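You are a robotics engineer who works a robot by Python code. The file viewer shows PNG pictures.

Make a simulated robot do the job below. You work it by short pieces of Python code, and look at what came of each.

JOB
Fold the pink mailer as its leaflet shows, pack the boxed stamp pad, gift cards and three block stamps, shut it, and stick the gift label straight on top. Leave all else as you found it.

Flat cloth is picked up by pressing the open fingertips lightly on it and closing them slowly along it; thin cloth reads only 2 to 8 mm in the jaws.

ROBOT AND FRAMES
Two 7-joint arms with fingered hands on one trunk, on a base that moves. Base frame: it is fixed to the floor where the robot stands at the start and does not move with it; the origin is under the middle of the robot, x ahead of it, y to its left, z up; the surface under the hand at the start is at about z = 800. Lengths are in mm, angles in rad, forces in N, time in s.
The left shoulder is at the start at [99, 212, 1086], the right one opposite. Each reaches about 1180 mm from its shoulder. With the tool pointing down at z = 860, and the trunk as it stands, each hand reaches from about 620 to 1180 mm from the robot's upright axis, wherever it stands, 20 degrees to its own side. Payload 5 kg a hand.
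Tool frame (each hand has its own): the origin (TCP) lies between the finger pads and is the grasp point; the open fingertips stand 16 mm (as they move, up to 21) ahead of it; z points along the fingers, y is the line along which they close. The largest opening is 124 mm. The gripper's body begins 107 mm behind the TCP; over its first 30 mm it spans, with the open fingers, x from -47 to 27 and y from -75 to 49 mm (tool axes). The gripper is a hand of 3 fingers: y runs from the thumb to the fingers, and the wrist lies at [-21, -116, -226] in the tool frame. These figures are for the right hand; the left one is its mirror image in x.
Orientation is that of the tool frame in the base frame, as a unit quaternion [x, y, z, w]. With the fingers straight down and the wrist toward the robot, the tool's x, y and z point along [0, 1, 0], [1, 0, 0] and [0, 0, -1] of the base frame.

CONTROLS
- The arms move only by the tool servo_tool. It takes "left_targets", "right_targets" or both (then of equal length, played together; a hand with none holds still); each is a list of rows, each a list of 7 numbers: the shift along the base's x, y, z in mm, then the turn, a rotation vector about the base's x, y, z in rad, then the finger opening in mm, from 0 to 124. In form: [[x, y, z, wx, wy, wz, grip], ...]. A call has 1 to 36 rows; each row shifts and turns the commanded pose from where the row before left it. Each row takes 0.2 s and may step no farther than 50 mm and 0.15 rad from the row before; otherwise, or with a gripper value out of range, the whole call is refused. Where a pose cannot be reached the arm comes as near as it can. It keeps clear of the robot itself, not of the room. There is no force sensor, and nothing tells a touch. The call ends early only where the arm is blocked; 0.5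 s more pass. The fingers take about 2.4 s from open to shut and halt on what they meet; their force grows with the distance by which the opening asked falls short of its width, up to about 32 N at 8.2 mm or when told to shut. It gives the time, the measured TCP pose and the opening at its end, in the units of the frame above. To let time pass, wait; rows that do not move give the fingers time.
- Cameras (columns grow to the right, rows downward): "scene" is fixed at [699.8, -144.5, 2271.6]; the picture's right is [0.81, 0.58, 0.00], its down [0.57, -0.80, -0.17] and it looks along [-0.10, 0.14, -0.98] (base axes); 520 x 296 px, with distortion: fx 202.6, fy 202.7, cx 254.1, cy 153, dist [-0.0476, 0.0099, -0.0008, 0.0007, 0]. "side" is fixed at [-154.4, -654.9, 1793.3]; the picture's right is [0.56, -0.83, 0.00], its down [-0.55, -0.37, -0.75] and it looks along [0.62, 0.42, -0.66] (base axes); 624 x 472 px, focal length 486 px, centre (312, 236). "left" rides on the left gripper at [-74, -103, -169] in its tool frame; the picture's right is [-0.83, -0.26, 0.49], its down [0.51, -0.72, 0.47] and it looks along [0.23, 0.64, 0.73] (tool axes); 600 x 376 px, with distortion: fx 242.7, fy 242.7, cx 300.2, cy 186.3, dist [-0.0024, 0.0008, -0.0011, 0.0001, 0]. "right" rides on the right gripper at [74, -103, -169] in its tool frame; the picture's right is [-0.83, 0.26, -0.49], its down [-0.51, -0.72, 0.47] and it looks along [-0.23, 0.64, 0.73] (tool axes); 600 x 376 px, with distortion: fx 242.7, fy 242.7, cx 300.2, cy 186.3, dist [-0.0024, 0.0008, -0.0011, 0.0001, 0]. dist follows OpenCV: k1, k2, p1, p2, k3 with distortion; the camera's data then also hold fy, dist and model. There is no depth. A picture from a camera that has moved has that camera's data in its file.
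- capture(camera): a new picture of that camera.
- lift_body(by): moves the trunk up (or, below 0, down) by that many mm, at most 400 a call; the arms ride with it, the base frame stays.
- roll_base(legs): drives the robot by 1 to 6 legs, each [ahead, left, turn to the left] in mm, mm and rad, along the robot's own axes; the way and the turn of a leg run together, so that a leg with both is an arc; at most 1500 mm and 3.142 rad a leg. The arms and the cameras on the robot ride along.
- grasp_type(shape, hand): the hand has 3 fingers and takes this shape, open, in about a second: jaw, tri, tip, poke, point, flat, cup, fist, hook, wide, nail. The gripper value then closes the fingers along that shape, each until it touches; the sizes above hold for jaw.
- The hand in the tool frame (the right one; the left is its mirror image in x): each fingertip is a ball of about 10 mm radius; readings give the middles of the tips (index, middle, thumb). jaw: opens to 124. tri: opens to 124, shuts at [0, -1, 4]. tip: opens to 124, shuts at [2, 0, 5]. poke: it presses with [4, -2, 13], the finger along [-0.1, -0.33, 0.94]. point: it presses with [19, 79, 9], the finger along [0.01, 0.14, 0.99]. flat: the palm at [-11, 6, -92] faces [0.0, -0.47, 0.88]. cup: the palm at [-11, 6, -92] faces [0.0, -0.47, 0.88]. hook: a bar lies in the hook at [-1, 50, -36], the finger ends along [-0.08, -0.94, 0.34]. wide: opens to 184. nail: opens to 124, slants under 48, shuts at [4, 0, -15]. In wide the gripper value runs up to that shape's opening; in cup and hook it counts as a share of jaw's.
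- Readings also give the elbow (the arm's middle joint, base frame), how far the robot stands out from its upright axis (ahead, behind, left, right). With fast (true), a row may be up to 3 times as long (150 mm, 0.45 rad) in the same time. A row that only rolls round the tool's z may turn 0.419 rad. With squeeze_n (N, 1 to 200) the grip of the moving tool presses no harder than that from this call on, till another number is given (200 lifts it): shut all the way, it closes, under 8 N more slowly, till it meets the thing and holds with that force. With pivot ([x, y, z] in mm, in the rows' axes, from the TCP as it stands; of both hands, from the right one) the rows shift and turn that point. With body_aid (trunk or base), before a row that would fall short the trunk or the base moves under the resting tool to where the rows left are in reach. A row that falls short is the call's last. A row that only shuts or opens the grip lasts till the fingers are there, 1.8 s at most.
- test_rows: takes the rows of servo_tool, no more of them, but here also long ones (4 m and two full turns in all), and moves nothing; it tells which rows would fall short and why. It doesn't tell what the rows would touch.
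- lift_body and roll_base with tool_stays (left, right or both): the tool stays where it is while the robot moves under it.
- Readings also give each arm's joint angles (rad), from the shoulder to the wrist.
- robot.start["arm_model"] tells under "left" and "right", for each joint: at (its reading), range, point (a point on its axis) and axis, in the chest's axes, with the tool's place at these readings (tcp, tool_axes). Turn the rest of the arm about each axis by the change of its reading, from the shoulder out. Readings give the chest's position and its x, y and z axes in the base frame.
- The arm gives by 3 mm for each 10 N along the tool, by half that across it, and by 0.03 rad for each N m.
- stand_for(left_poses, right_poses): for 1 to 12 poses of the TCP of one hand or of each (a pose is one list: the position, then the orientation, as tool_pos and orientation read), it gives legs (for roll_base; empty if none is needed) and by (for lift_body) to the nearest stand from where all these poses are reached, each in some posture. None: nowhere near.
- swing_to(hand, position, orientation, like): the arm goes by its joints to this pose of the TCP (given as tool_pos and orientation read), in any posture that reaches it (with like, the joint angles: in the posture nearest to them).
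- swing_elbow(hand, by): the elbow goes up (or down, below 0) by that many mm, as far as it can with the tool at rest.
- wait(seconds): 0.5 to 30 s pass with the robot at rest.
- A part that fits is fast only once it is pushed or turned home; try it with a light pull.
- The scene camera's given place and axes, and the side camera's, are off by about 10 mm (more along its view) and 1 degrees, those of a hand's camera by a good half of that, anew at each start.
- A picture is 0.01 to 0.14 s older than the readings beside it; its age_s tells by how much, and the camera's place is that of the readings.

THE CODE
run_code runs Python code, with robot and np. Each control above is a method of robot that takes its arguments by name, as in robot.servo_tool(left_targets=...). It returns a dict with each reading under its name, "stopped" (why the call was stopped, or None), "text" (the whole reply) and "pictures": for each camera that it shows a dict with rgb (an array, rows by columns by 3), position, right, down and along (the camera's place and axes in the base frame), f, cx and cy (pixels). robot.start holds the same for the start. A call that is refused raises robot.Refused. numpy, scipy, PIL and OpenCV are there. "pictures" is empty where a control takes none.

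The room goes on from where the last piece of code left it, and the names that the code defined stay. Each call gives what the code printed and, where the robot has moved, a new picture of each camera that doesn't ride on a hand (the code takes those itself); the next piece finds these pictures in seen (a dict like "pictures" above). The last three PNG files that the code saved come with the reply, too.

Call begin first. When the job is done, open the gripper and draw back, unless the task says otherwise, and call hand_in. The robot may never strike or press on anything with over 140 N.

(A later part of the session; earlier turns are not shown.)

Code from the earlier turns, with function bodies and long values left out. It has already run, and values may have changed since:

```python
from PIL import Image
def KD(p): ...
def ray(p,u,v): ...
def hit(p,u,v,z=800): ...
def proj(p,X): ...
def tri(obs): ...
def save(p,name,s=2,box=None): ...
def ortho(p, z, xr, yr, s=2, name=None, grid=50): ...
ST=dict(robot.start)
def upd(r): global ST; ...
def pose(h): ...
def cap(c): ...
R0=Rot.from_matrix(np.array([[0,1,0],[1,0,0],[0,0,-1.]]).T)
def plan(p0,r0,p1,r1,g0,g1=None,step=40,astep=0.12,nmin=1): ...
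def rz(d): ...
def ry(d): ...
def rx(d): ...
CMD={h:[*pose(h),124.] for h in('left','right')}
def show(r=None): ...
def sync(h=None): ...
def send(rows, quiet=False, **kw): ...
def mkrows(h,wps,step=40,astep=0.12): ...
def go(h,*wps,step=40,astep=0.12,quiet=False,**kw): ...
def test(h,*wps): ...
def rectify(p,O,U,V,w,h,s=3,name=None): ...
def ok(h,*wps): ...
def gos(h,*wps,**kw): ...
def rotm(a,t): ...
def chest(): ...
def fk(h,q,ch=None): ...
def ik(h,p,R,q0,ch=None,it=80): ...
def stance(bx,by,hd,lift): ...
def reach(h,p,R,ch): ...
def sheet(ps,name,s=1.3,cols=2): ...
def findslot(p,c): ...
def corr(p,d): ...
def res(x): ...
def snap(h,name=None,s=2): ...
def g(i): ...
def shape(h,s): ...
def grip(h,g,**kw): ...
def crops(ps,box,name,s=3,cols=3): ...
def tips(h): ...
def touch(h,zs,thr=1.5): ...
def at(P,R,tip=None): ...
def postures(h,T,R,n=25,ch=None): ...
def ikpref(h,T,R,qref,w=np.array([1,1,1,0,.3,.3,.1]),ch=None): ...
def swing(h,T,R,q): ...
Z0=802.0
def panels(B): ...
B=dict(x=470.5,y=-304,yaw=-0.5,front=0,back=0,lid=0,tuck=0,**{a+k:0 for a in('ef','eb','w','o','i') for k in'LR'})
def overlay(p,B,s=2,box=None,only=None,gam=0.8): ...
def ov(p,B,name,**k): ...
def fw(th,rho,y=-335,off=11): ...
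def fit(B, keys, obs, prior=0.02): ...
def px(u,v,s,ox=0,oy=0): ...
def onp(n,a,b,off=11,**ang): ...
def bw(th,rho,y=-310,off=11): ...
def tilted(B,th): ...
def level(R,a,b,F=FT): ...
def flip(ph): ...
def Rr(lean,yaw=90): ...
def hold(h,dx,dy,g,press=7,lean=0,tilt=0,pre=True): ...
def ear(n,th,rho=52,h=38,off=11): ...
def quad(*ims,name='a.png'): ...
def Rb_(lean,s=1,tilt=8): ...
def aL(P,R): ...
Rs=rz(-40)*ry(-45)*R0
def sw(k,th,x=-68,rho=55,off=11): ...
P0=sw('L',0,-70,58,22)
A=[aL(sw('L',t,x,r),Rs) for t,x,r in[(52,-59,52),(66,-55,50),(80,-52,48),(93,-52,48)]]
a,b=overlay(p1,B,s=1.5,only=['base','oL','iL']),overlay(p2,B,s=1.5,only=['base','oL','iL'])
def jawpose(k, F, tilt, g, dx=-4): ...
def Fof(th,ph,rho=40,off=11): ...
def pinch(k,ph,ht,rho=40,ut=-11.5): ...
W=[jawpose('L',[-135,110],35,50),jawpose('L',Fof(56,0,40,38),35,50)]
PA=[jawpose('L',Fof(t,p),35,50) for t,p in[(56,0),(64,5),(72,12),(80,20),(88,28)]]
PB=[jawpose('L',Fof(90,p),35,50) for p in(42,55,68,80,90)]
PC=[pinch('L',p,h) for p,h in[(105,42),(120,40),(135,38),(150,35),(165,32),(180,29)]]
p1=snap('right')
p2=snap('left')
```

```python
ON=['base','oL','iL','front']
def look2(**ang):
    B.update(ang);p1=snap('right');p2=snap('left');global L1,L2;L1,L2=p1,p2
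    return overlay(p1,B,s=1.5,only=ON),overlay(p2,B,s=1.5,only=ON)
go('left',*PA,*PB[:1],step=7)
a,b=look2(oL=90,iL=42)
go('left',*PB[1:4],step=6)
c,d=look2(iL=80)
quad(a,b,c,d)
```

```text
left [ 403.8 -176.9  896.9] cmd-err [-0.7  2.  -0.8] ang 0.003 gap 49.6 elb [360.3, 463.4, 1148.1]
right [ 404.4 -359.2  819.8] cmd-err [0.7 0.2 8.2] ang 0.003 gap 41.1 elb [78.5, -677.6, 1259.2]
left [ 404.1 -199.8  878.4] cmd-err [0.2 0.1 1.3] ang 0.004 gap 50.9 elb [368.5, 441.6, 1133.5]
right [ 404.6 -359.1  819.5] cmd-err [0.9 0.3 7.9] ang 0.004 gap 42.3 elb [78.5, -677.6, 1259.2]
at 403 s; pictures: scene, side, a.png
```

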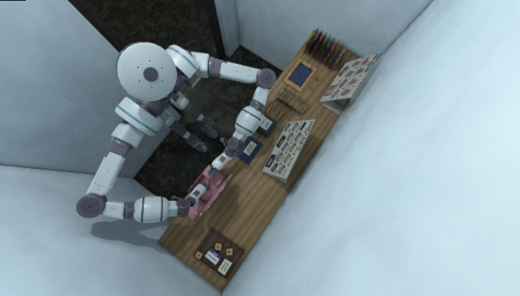

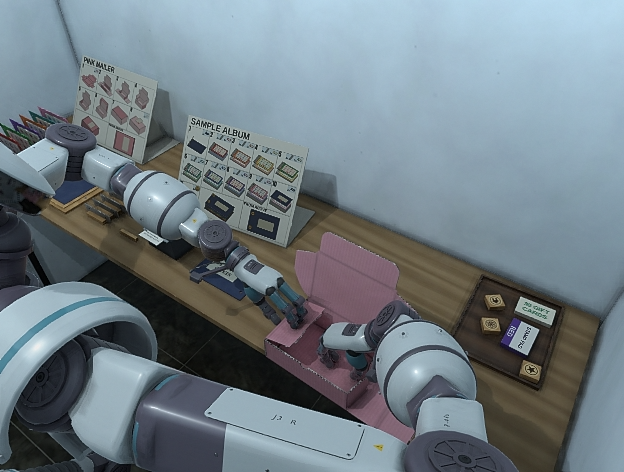

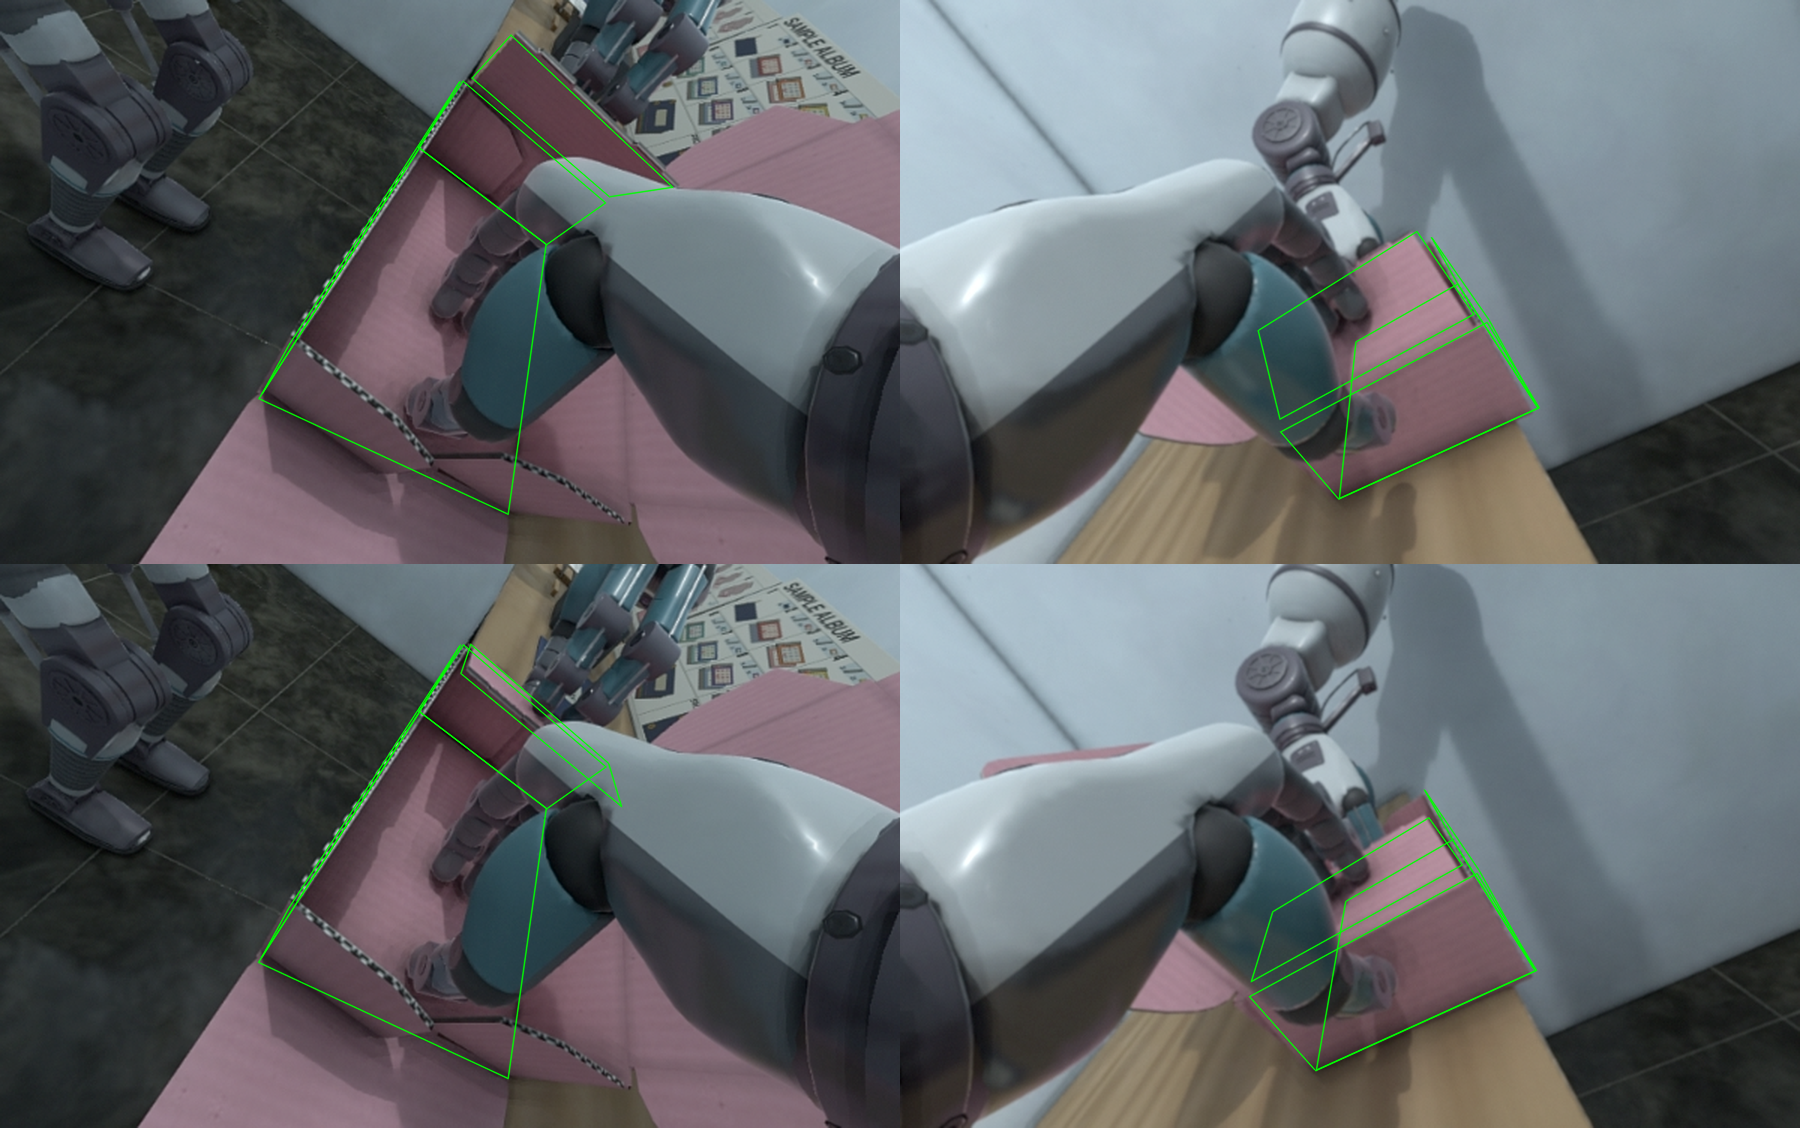

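```python
go('left',PB[4],*PC[:3],step=4,astep=0.05);print(ST['left_fingertips'])
a,b=look2(iL=135)
go('left',*PC[3:5],step=4,astep=0.05);print(ST['left_fingertips'])
c,d=look2(iL=165)
quad(a,b,c,d)
```

```text
left [ 403.  -201.7  856.5] cmd-err [-0.8  1.9  5.9] ang 0.008 gap 41.2 elb [416.9, 297.3, 1334.3]
right [ 402.9 -357.2  819.4] cmd-err [-0.8  2.2  7.8] ang 0.007 gap 41.7 elb [76.6, -677.6, 1256.0]
[[-9.4, 28.2, 4.5], [15.4, 31.2, 4.2], [0.5, -26.2, 1.6]]
left [ 404.7 -200.2  853.5] cmd-err [ 0.7 -3.  14.4] ang 0.033 gap 43.5 elb [402.2, 218.4, 1401.8]
right [ 402.4 -357.5  819.4] cmd-err [-1.3  1.9  7.8] ang 0.010 gap 41.9 elb [76.6, -677.6, 1256.0]
[[-8.9, 31.1, 5.4], [15.0, 34.1, 4.4], [0.5, -26.2, 1.6]]
at 407 s; pictures: scene, side, a.png
```

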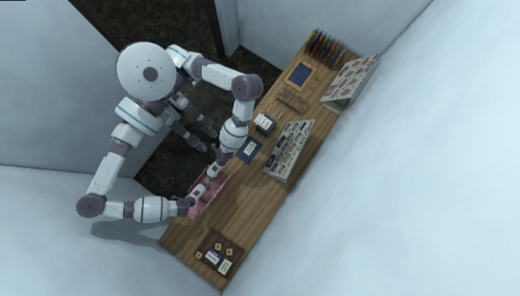

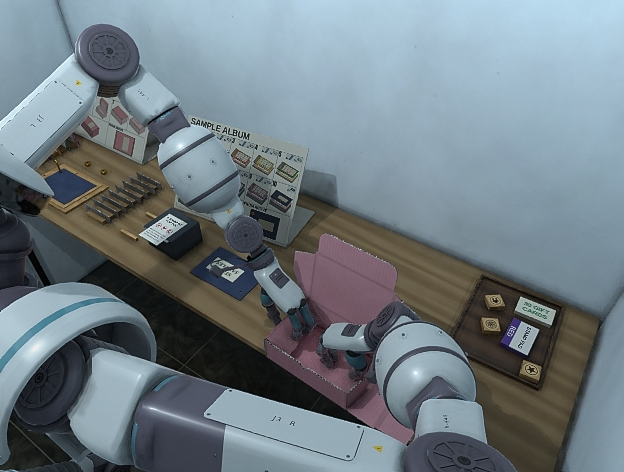

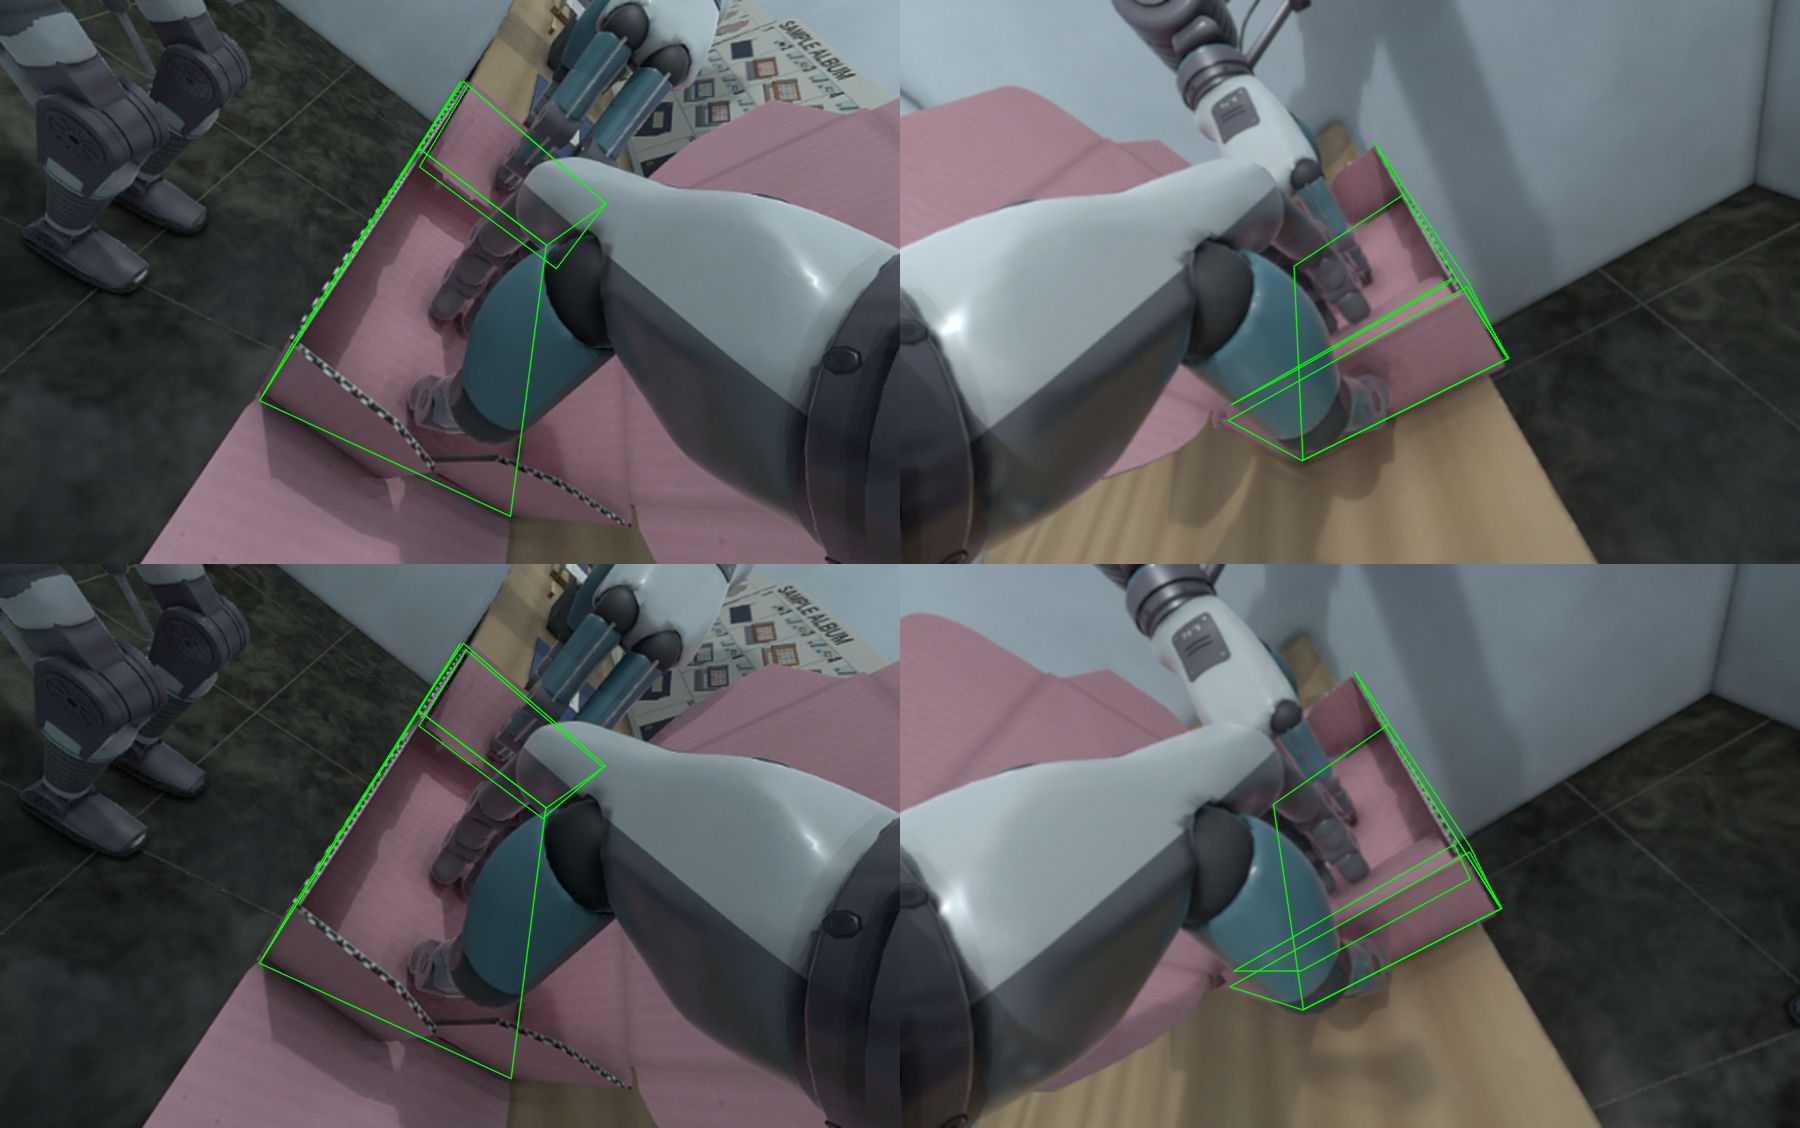

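```python
pb1,pb2=L1,L2
go('left',PC[2],PC[1],step=5,astep=0.06);print(ST['left_fingertips'])
a,b=look2(iL=120)
crops([pb1,L1],(260,30,420,190),'a.png',5.5,2)
crops([pb2,L2],(170,150,430,330),'b.png',3.5,2)
save(cap('side'),'c.png',8,(245,270,365,390))
```

```text
left [ 404.2 -201.9  857.1] cmd-err [0.4 3.  0.2] ang 0.004 gap 42.1 elb [414.0, 347.6, 1273.7]
right [ 403.  -357.3  819.4] cmd-err [-0.7  2.1  7.8] ang 0.007 gap 41.9 elb [76.6, -677.6, 1256.0]
[[-8.9, 30.0, 6.0], [16.2, 31.0, 4.4], [-0.4, -31.7, 4.3]]
at 412 s; pictures: scene, side, a.png, b.png, c.png
```

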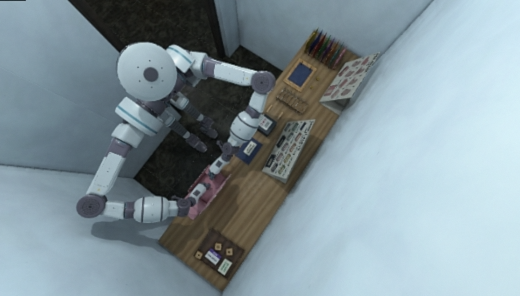

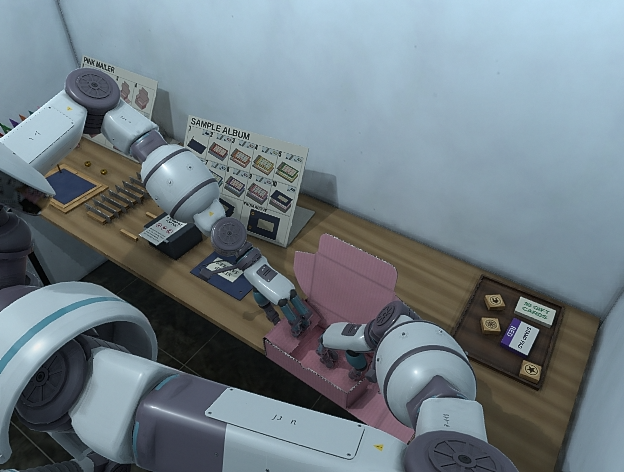

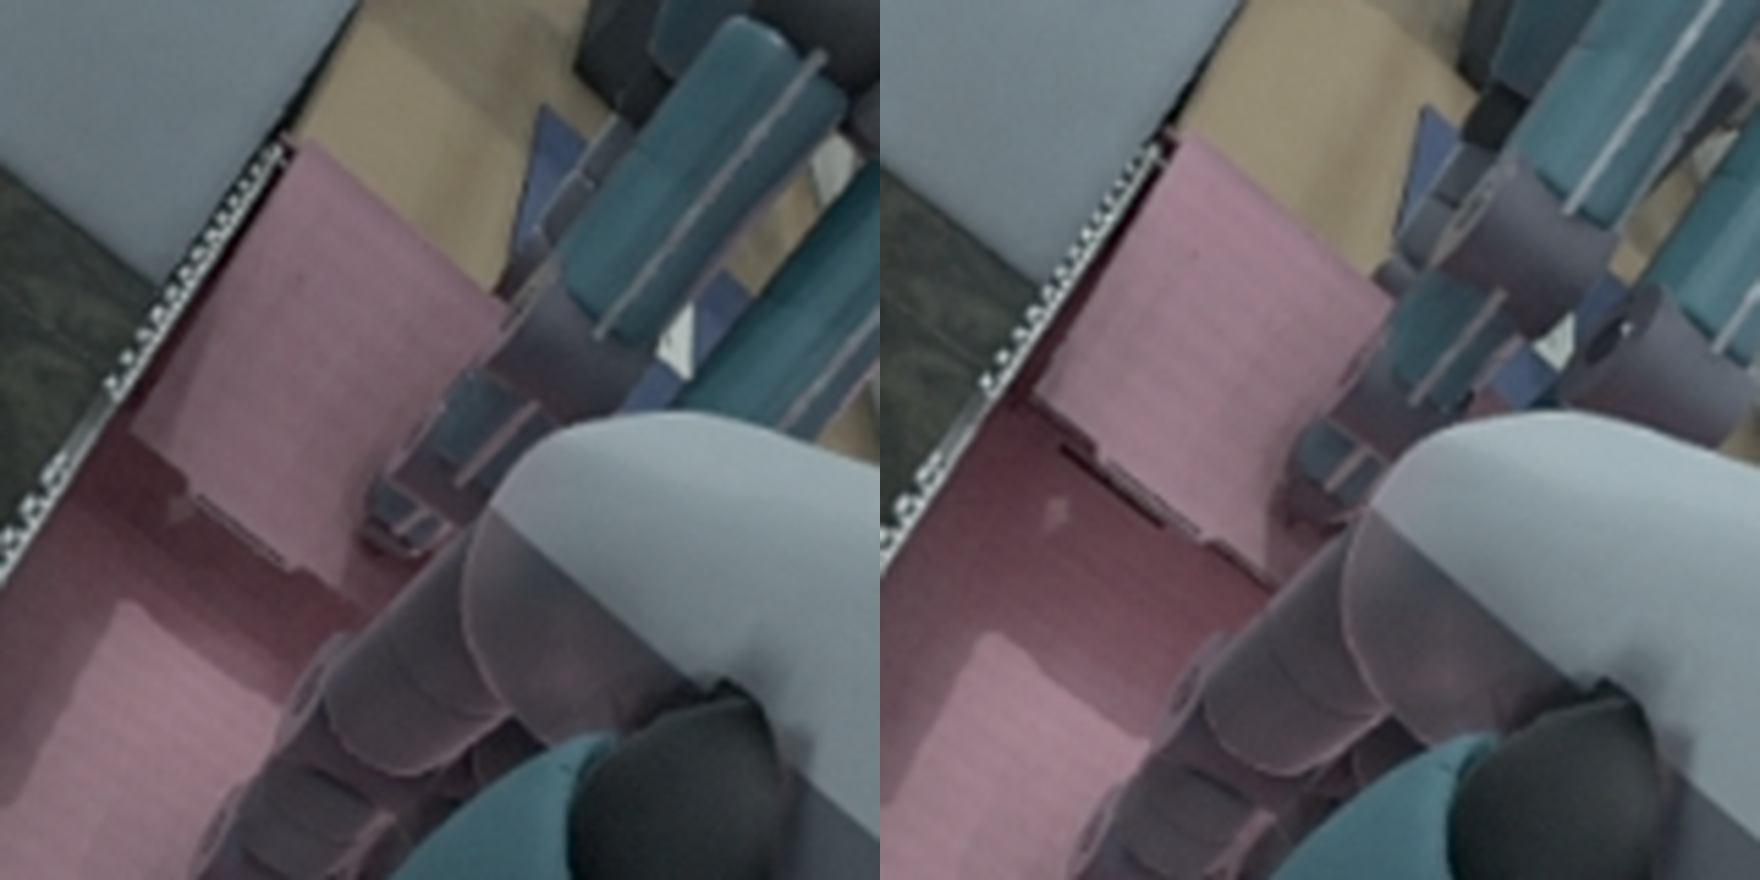

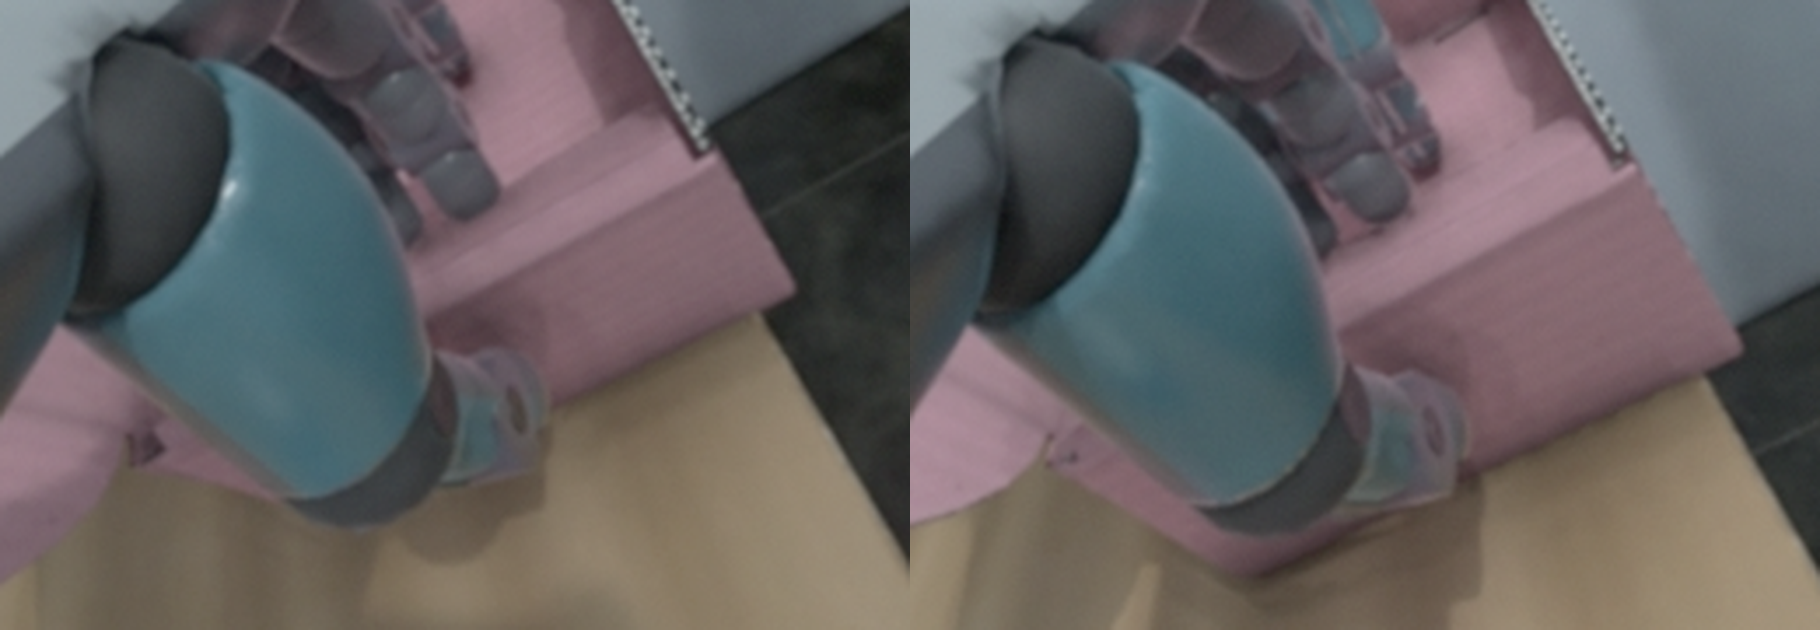

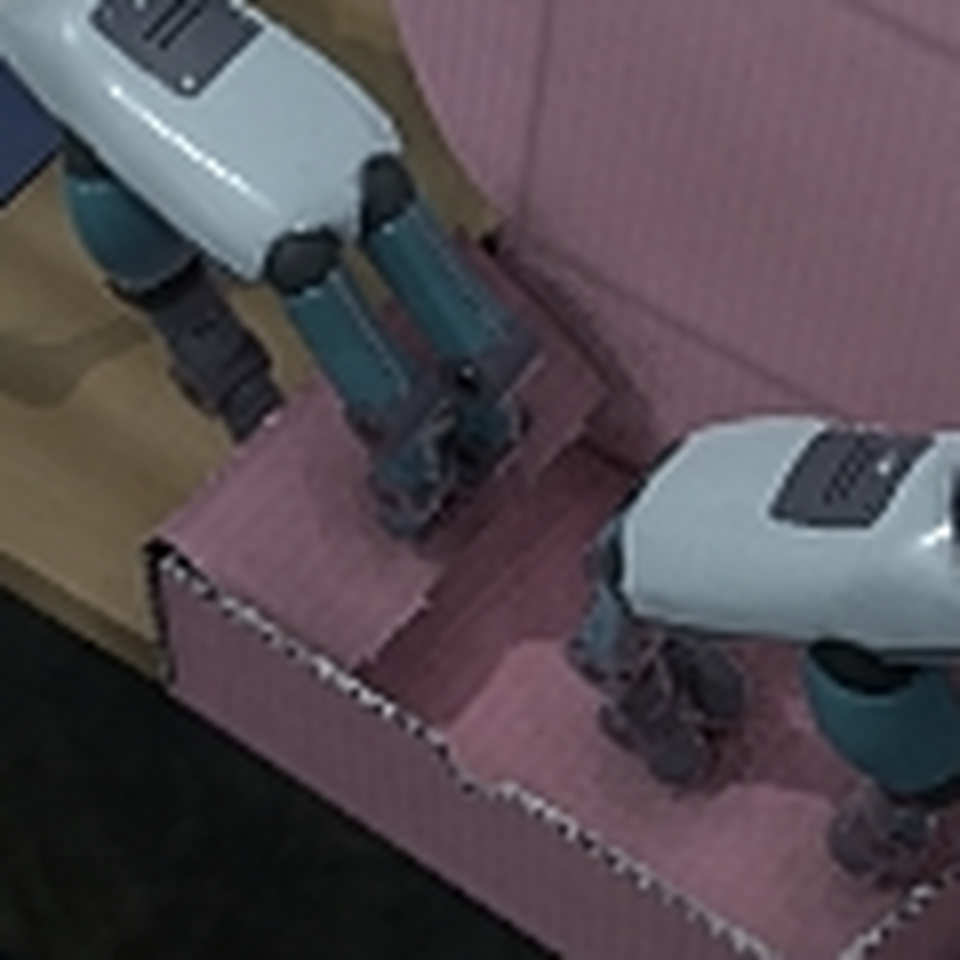

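```python
go('left',PC[0],*PB[::-1],*PA[:1:-1],jawpose('L',[-60,125],35,50),step=8,quiet=True)
gos('left',([440,-110,960],rz(-75)*ry(12)*R0,50))
a,b=look2(oL=56,iL=50)
crops([L1],(230,0,450,170),'a.png',6,1)
ov(L2,None,'b.png',s=3,box=(200,0,600,376))
```

```text
left [ 439.7 -109.2  959.9] cmd-err [-0.3  0.8 -0.1] ang 0.003 gap 51.5 elb [309.4, 192.9, 1553.1]
right [ 403.1 -357.3  819.4] cmd-err [-0.6  2.1  7.8] ang 0.005 gap 42.4 elb [78.7, -675.6, 1262.6]
at 419 s; pictures: scene, side, a.png, b.png
```

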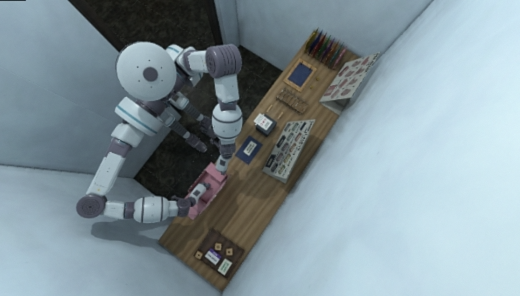

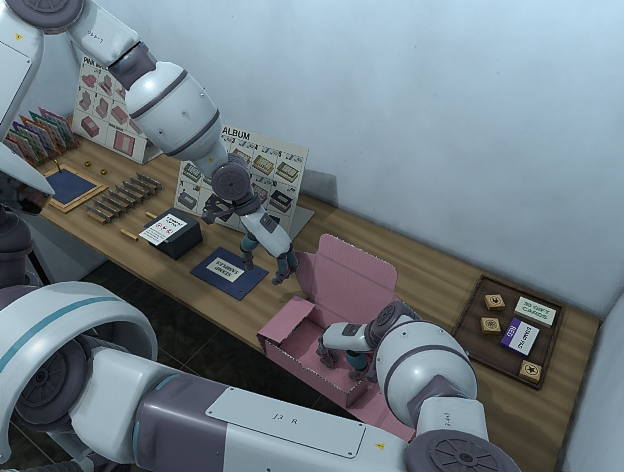

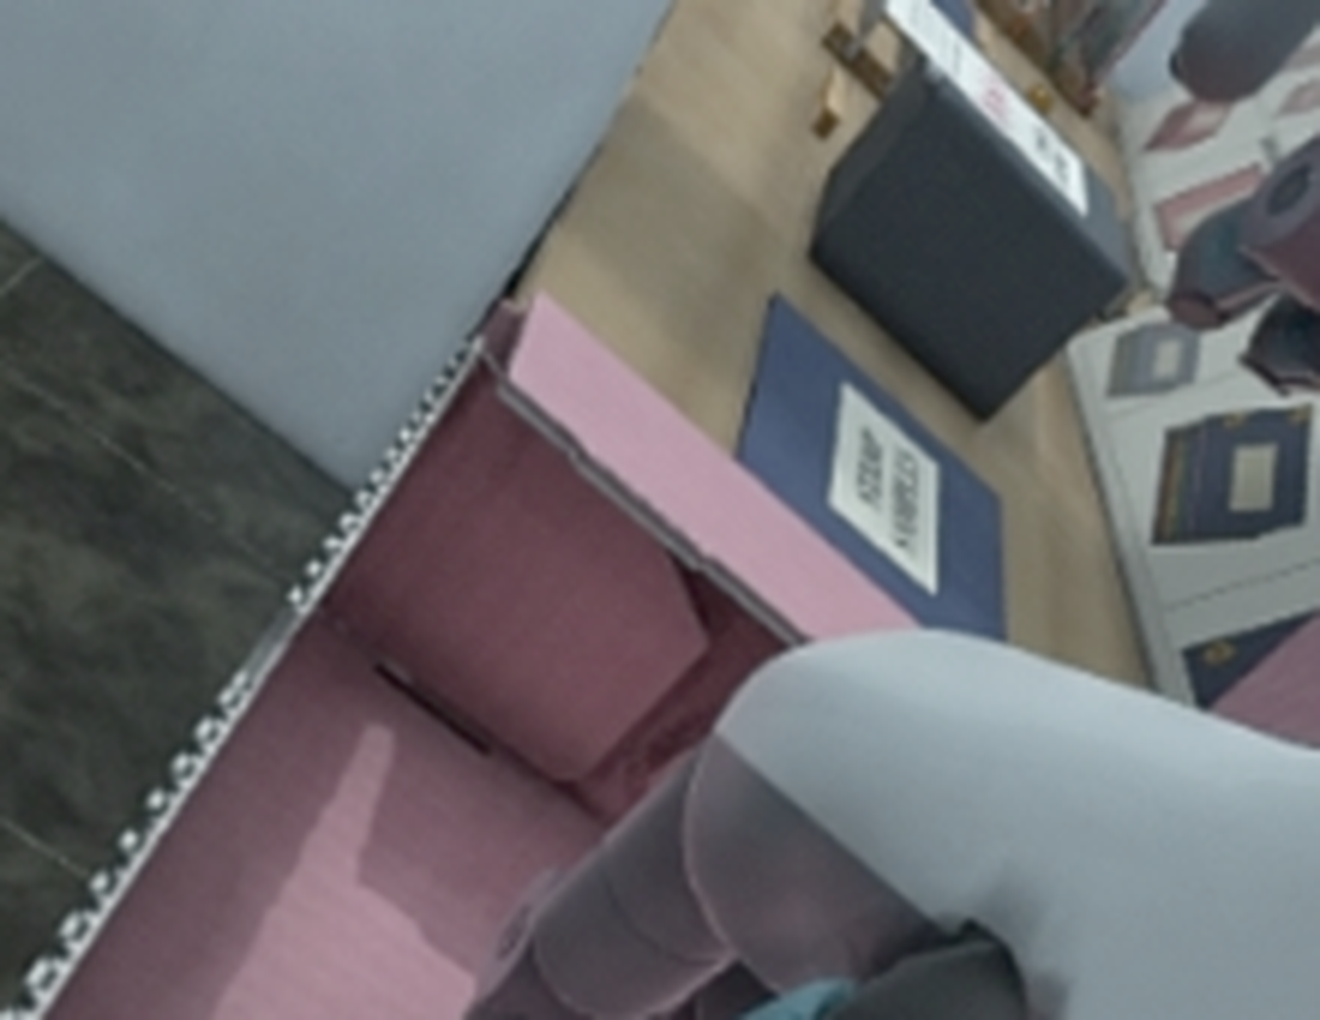

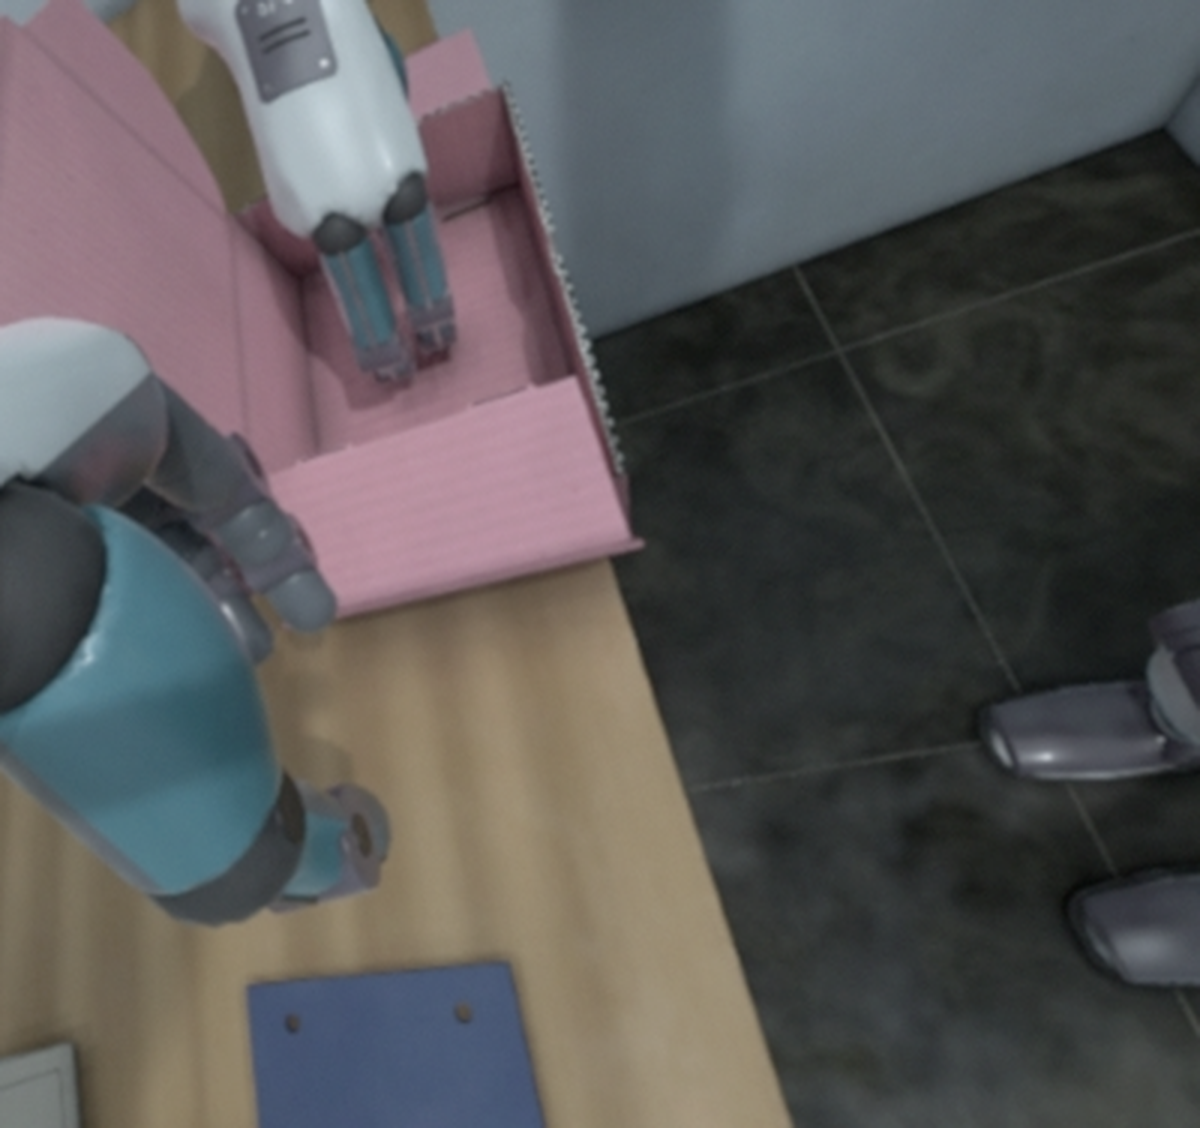

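```python
save(cap('side'),'a.png',10,(250,280,345,380))
B['oL']=75;B['iL']=100
fit(B,['oL','iL','efL'],[(L2,'oL',(-75,68),px(641,544,3,200,0)),(L2,'iL',(-68,66),px(574,376,3,200,0)),(L1,'iL',(-68,66),px(503,380,6,230,0)),(L1,'efL',(-49,70),px(708,642,6,230,0)),(L1,'oL',(-75,68),px(503,298,6,230,0))])
Image.fromarray(np.hstack([overlay(L1,B,s=4,box=(260,0,460,200)),overlay(L2,B,s=4,box=(250,20,450,220))])).save('b.png')
```

```text
{'oL': 66.6, 'iL': 101.8, 'efL': 91.4} res [ 4.  -0.4  2.4 -1.5 -1.1 -0.4 -2.4 -0.7 -2.6  0.1]
at 419 s; pictures: a.png, b.png
```

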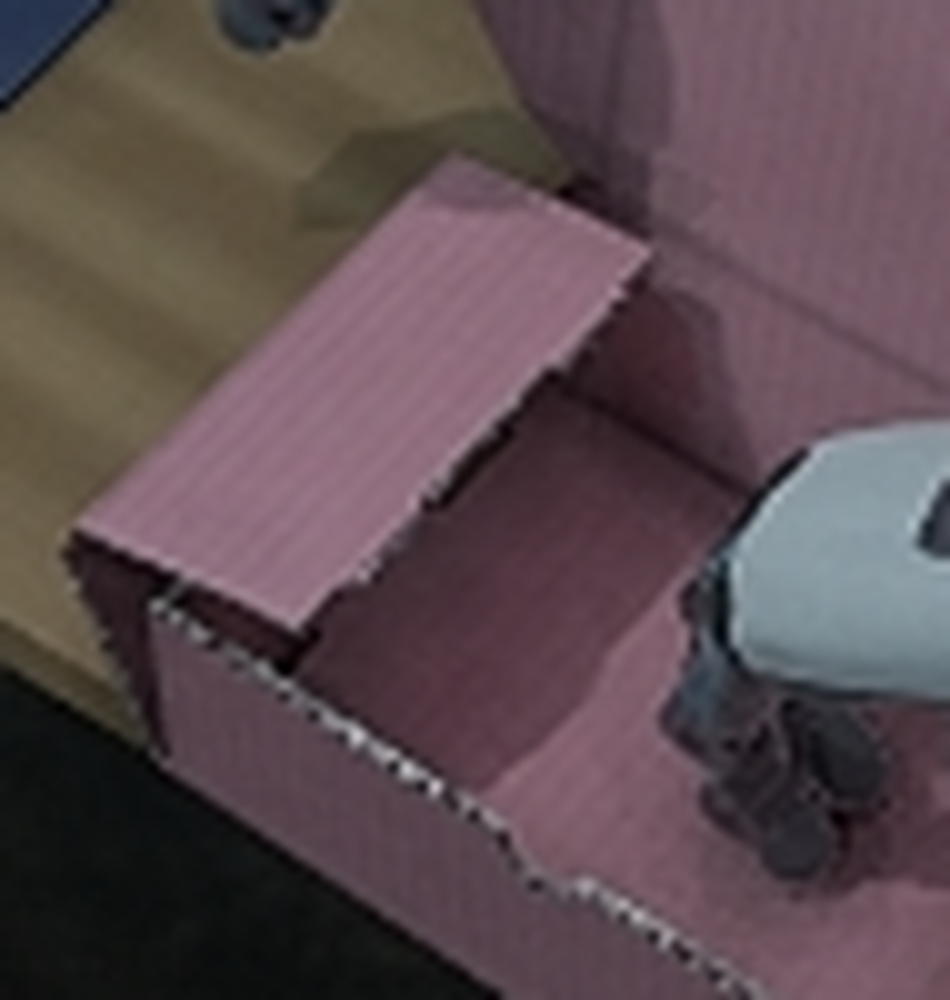

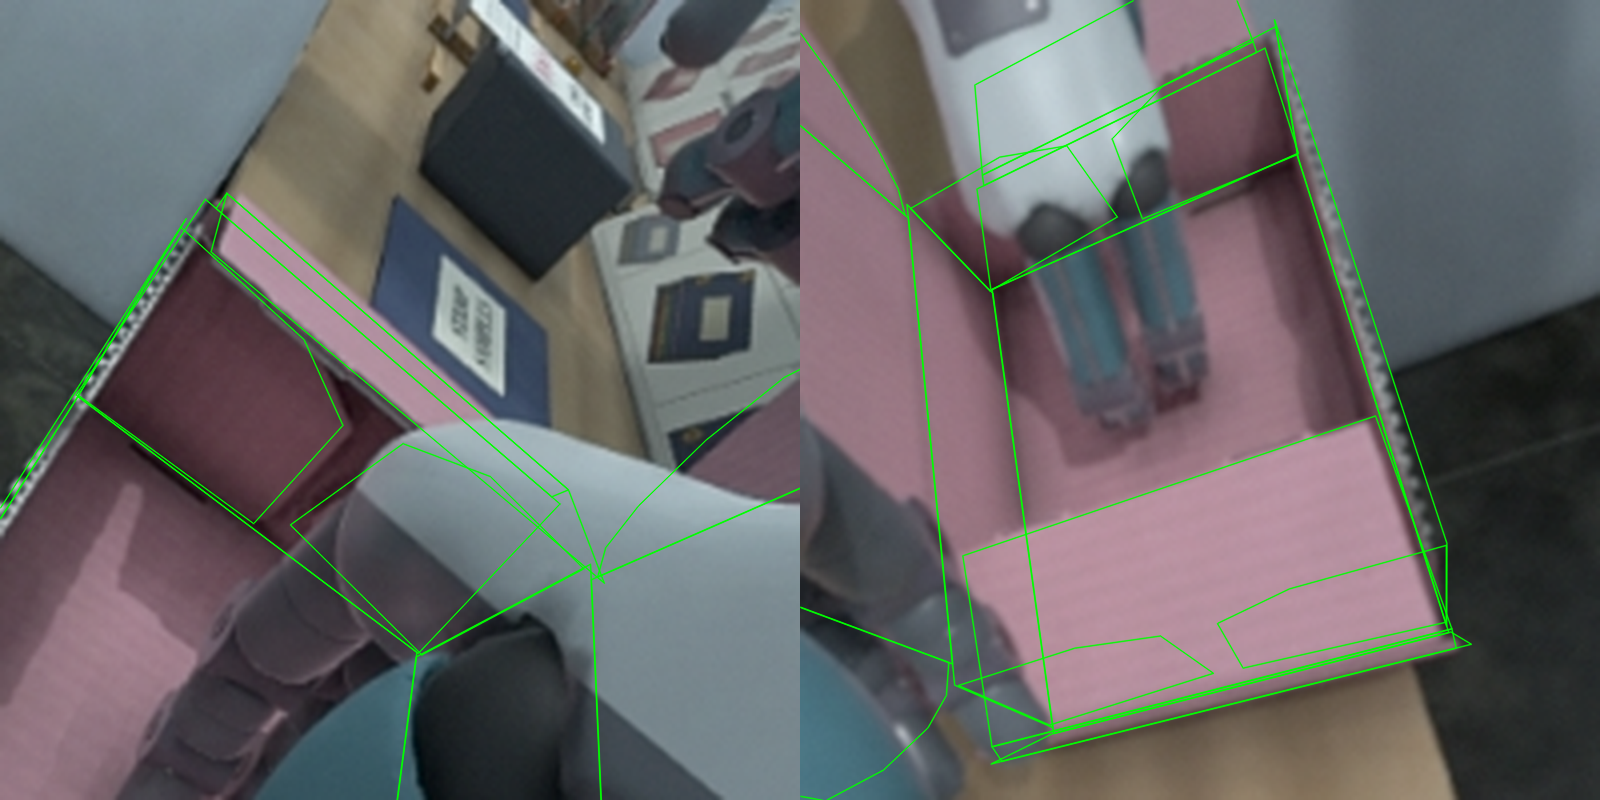

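```python
def pinch(k,ph,ht,rho=40,ut=-11.5,off=11):
    F=Fof(90,ph,rho,off);v=F-[ut,ht];return jawpose(k,F,np.degrees(np.arctan2(v[1],v[0])),max(0,np.linalg.norm(v)-20))
p0=pinch('L',100,46,48,-8.5,20)
sh=rz(B['yaw']).apply([0,1,0])
gos('left',(p0[0]+sh*40+[0,0,45],p0[1],p0[2]),(p0[0]+sh*36+[0,0,8],p0[1],p0[2]),step=20,quiet=True)
go('left',p0,step=4);print(ST['left_fingertips'],tips('left'))
def boxuv(k,P):
    s=1 if k=='L' else -1;q=rz(-B['yaw']).apply(np.atleast_2d(P)-[B['x'],B['y'],Z0]);return np.c_[115.5-s*q[:,1],q[:,2],q[:,0]]
print(boxuv('L',tips('left')))
a,b=look2(oL=90,iL=100)
Image.fromarray(np.hstack([overlay(L1,None,s=5,box=(260,20,440,200)),overlay(L2,None,s=5,box=(260,130,440,310))])).save('b.png');quad(a,b)
```

```text
left [ 404.3 -209.1  870.9] cmd-err [ 0.7  1.5 -0.1] ang 0.002 gap 56.5 elb [388.4, 413.3, 1178.0]
right [ 403.2 -357.2  819.4] cmd-err [-0.5  2.2  7.8] ang 0.005 gap 42.4 elb [78.7, -675.6, 1262.6]
[[-8.9, 36.4, 4.6], [15.4, 38.4, 4.9], [0.5, -39.4, 2.8]] [[ 394.6 -242.6  885.4]
 [ 418.8 -245.   886.2]
 [ 405.6 -176.6  848.5]]
[[ 53.9  83.4 -12.2]
 [ 55.8  84.2  12.1]
 [-12.3  46.5  -2.9]]
at 424 s; pictures: scene, side, b.png, a.png
```

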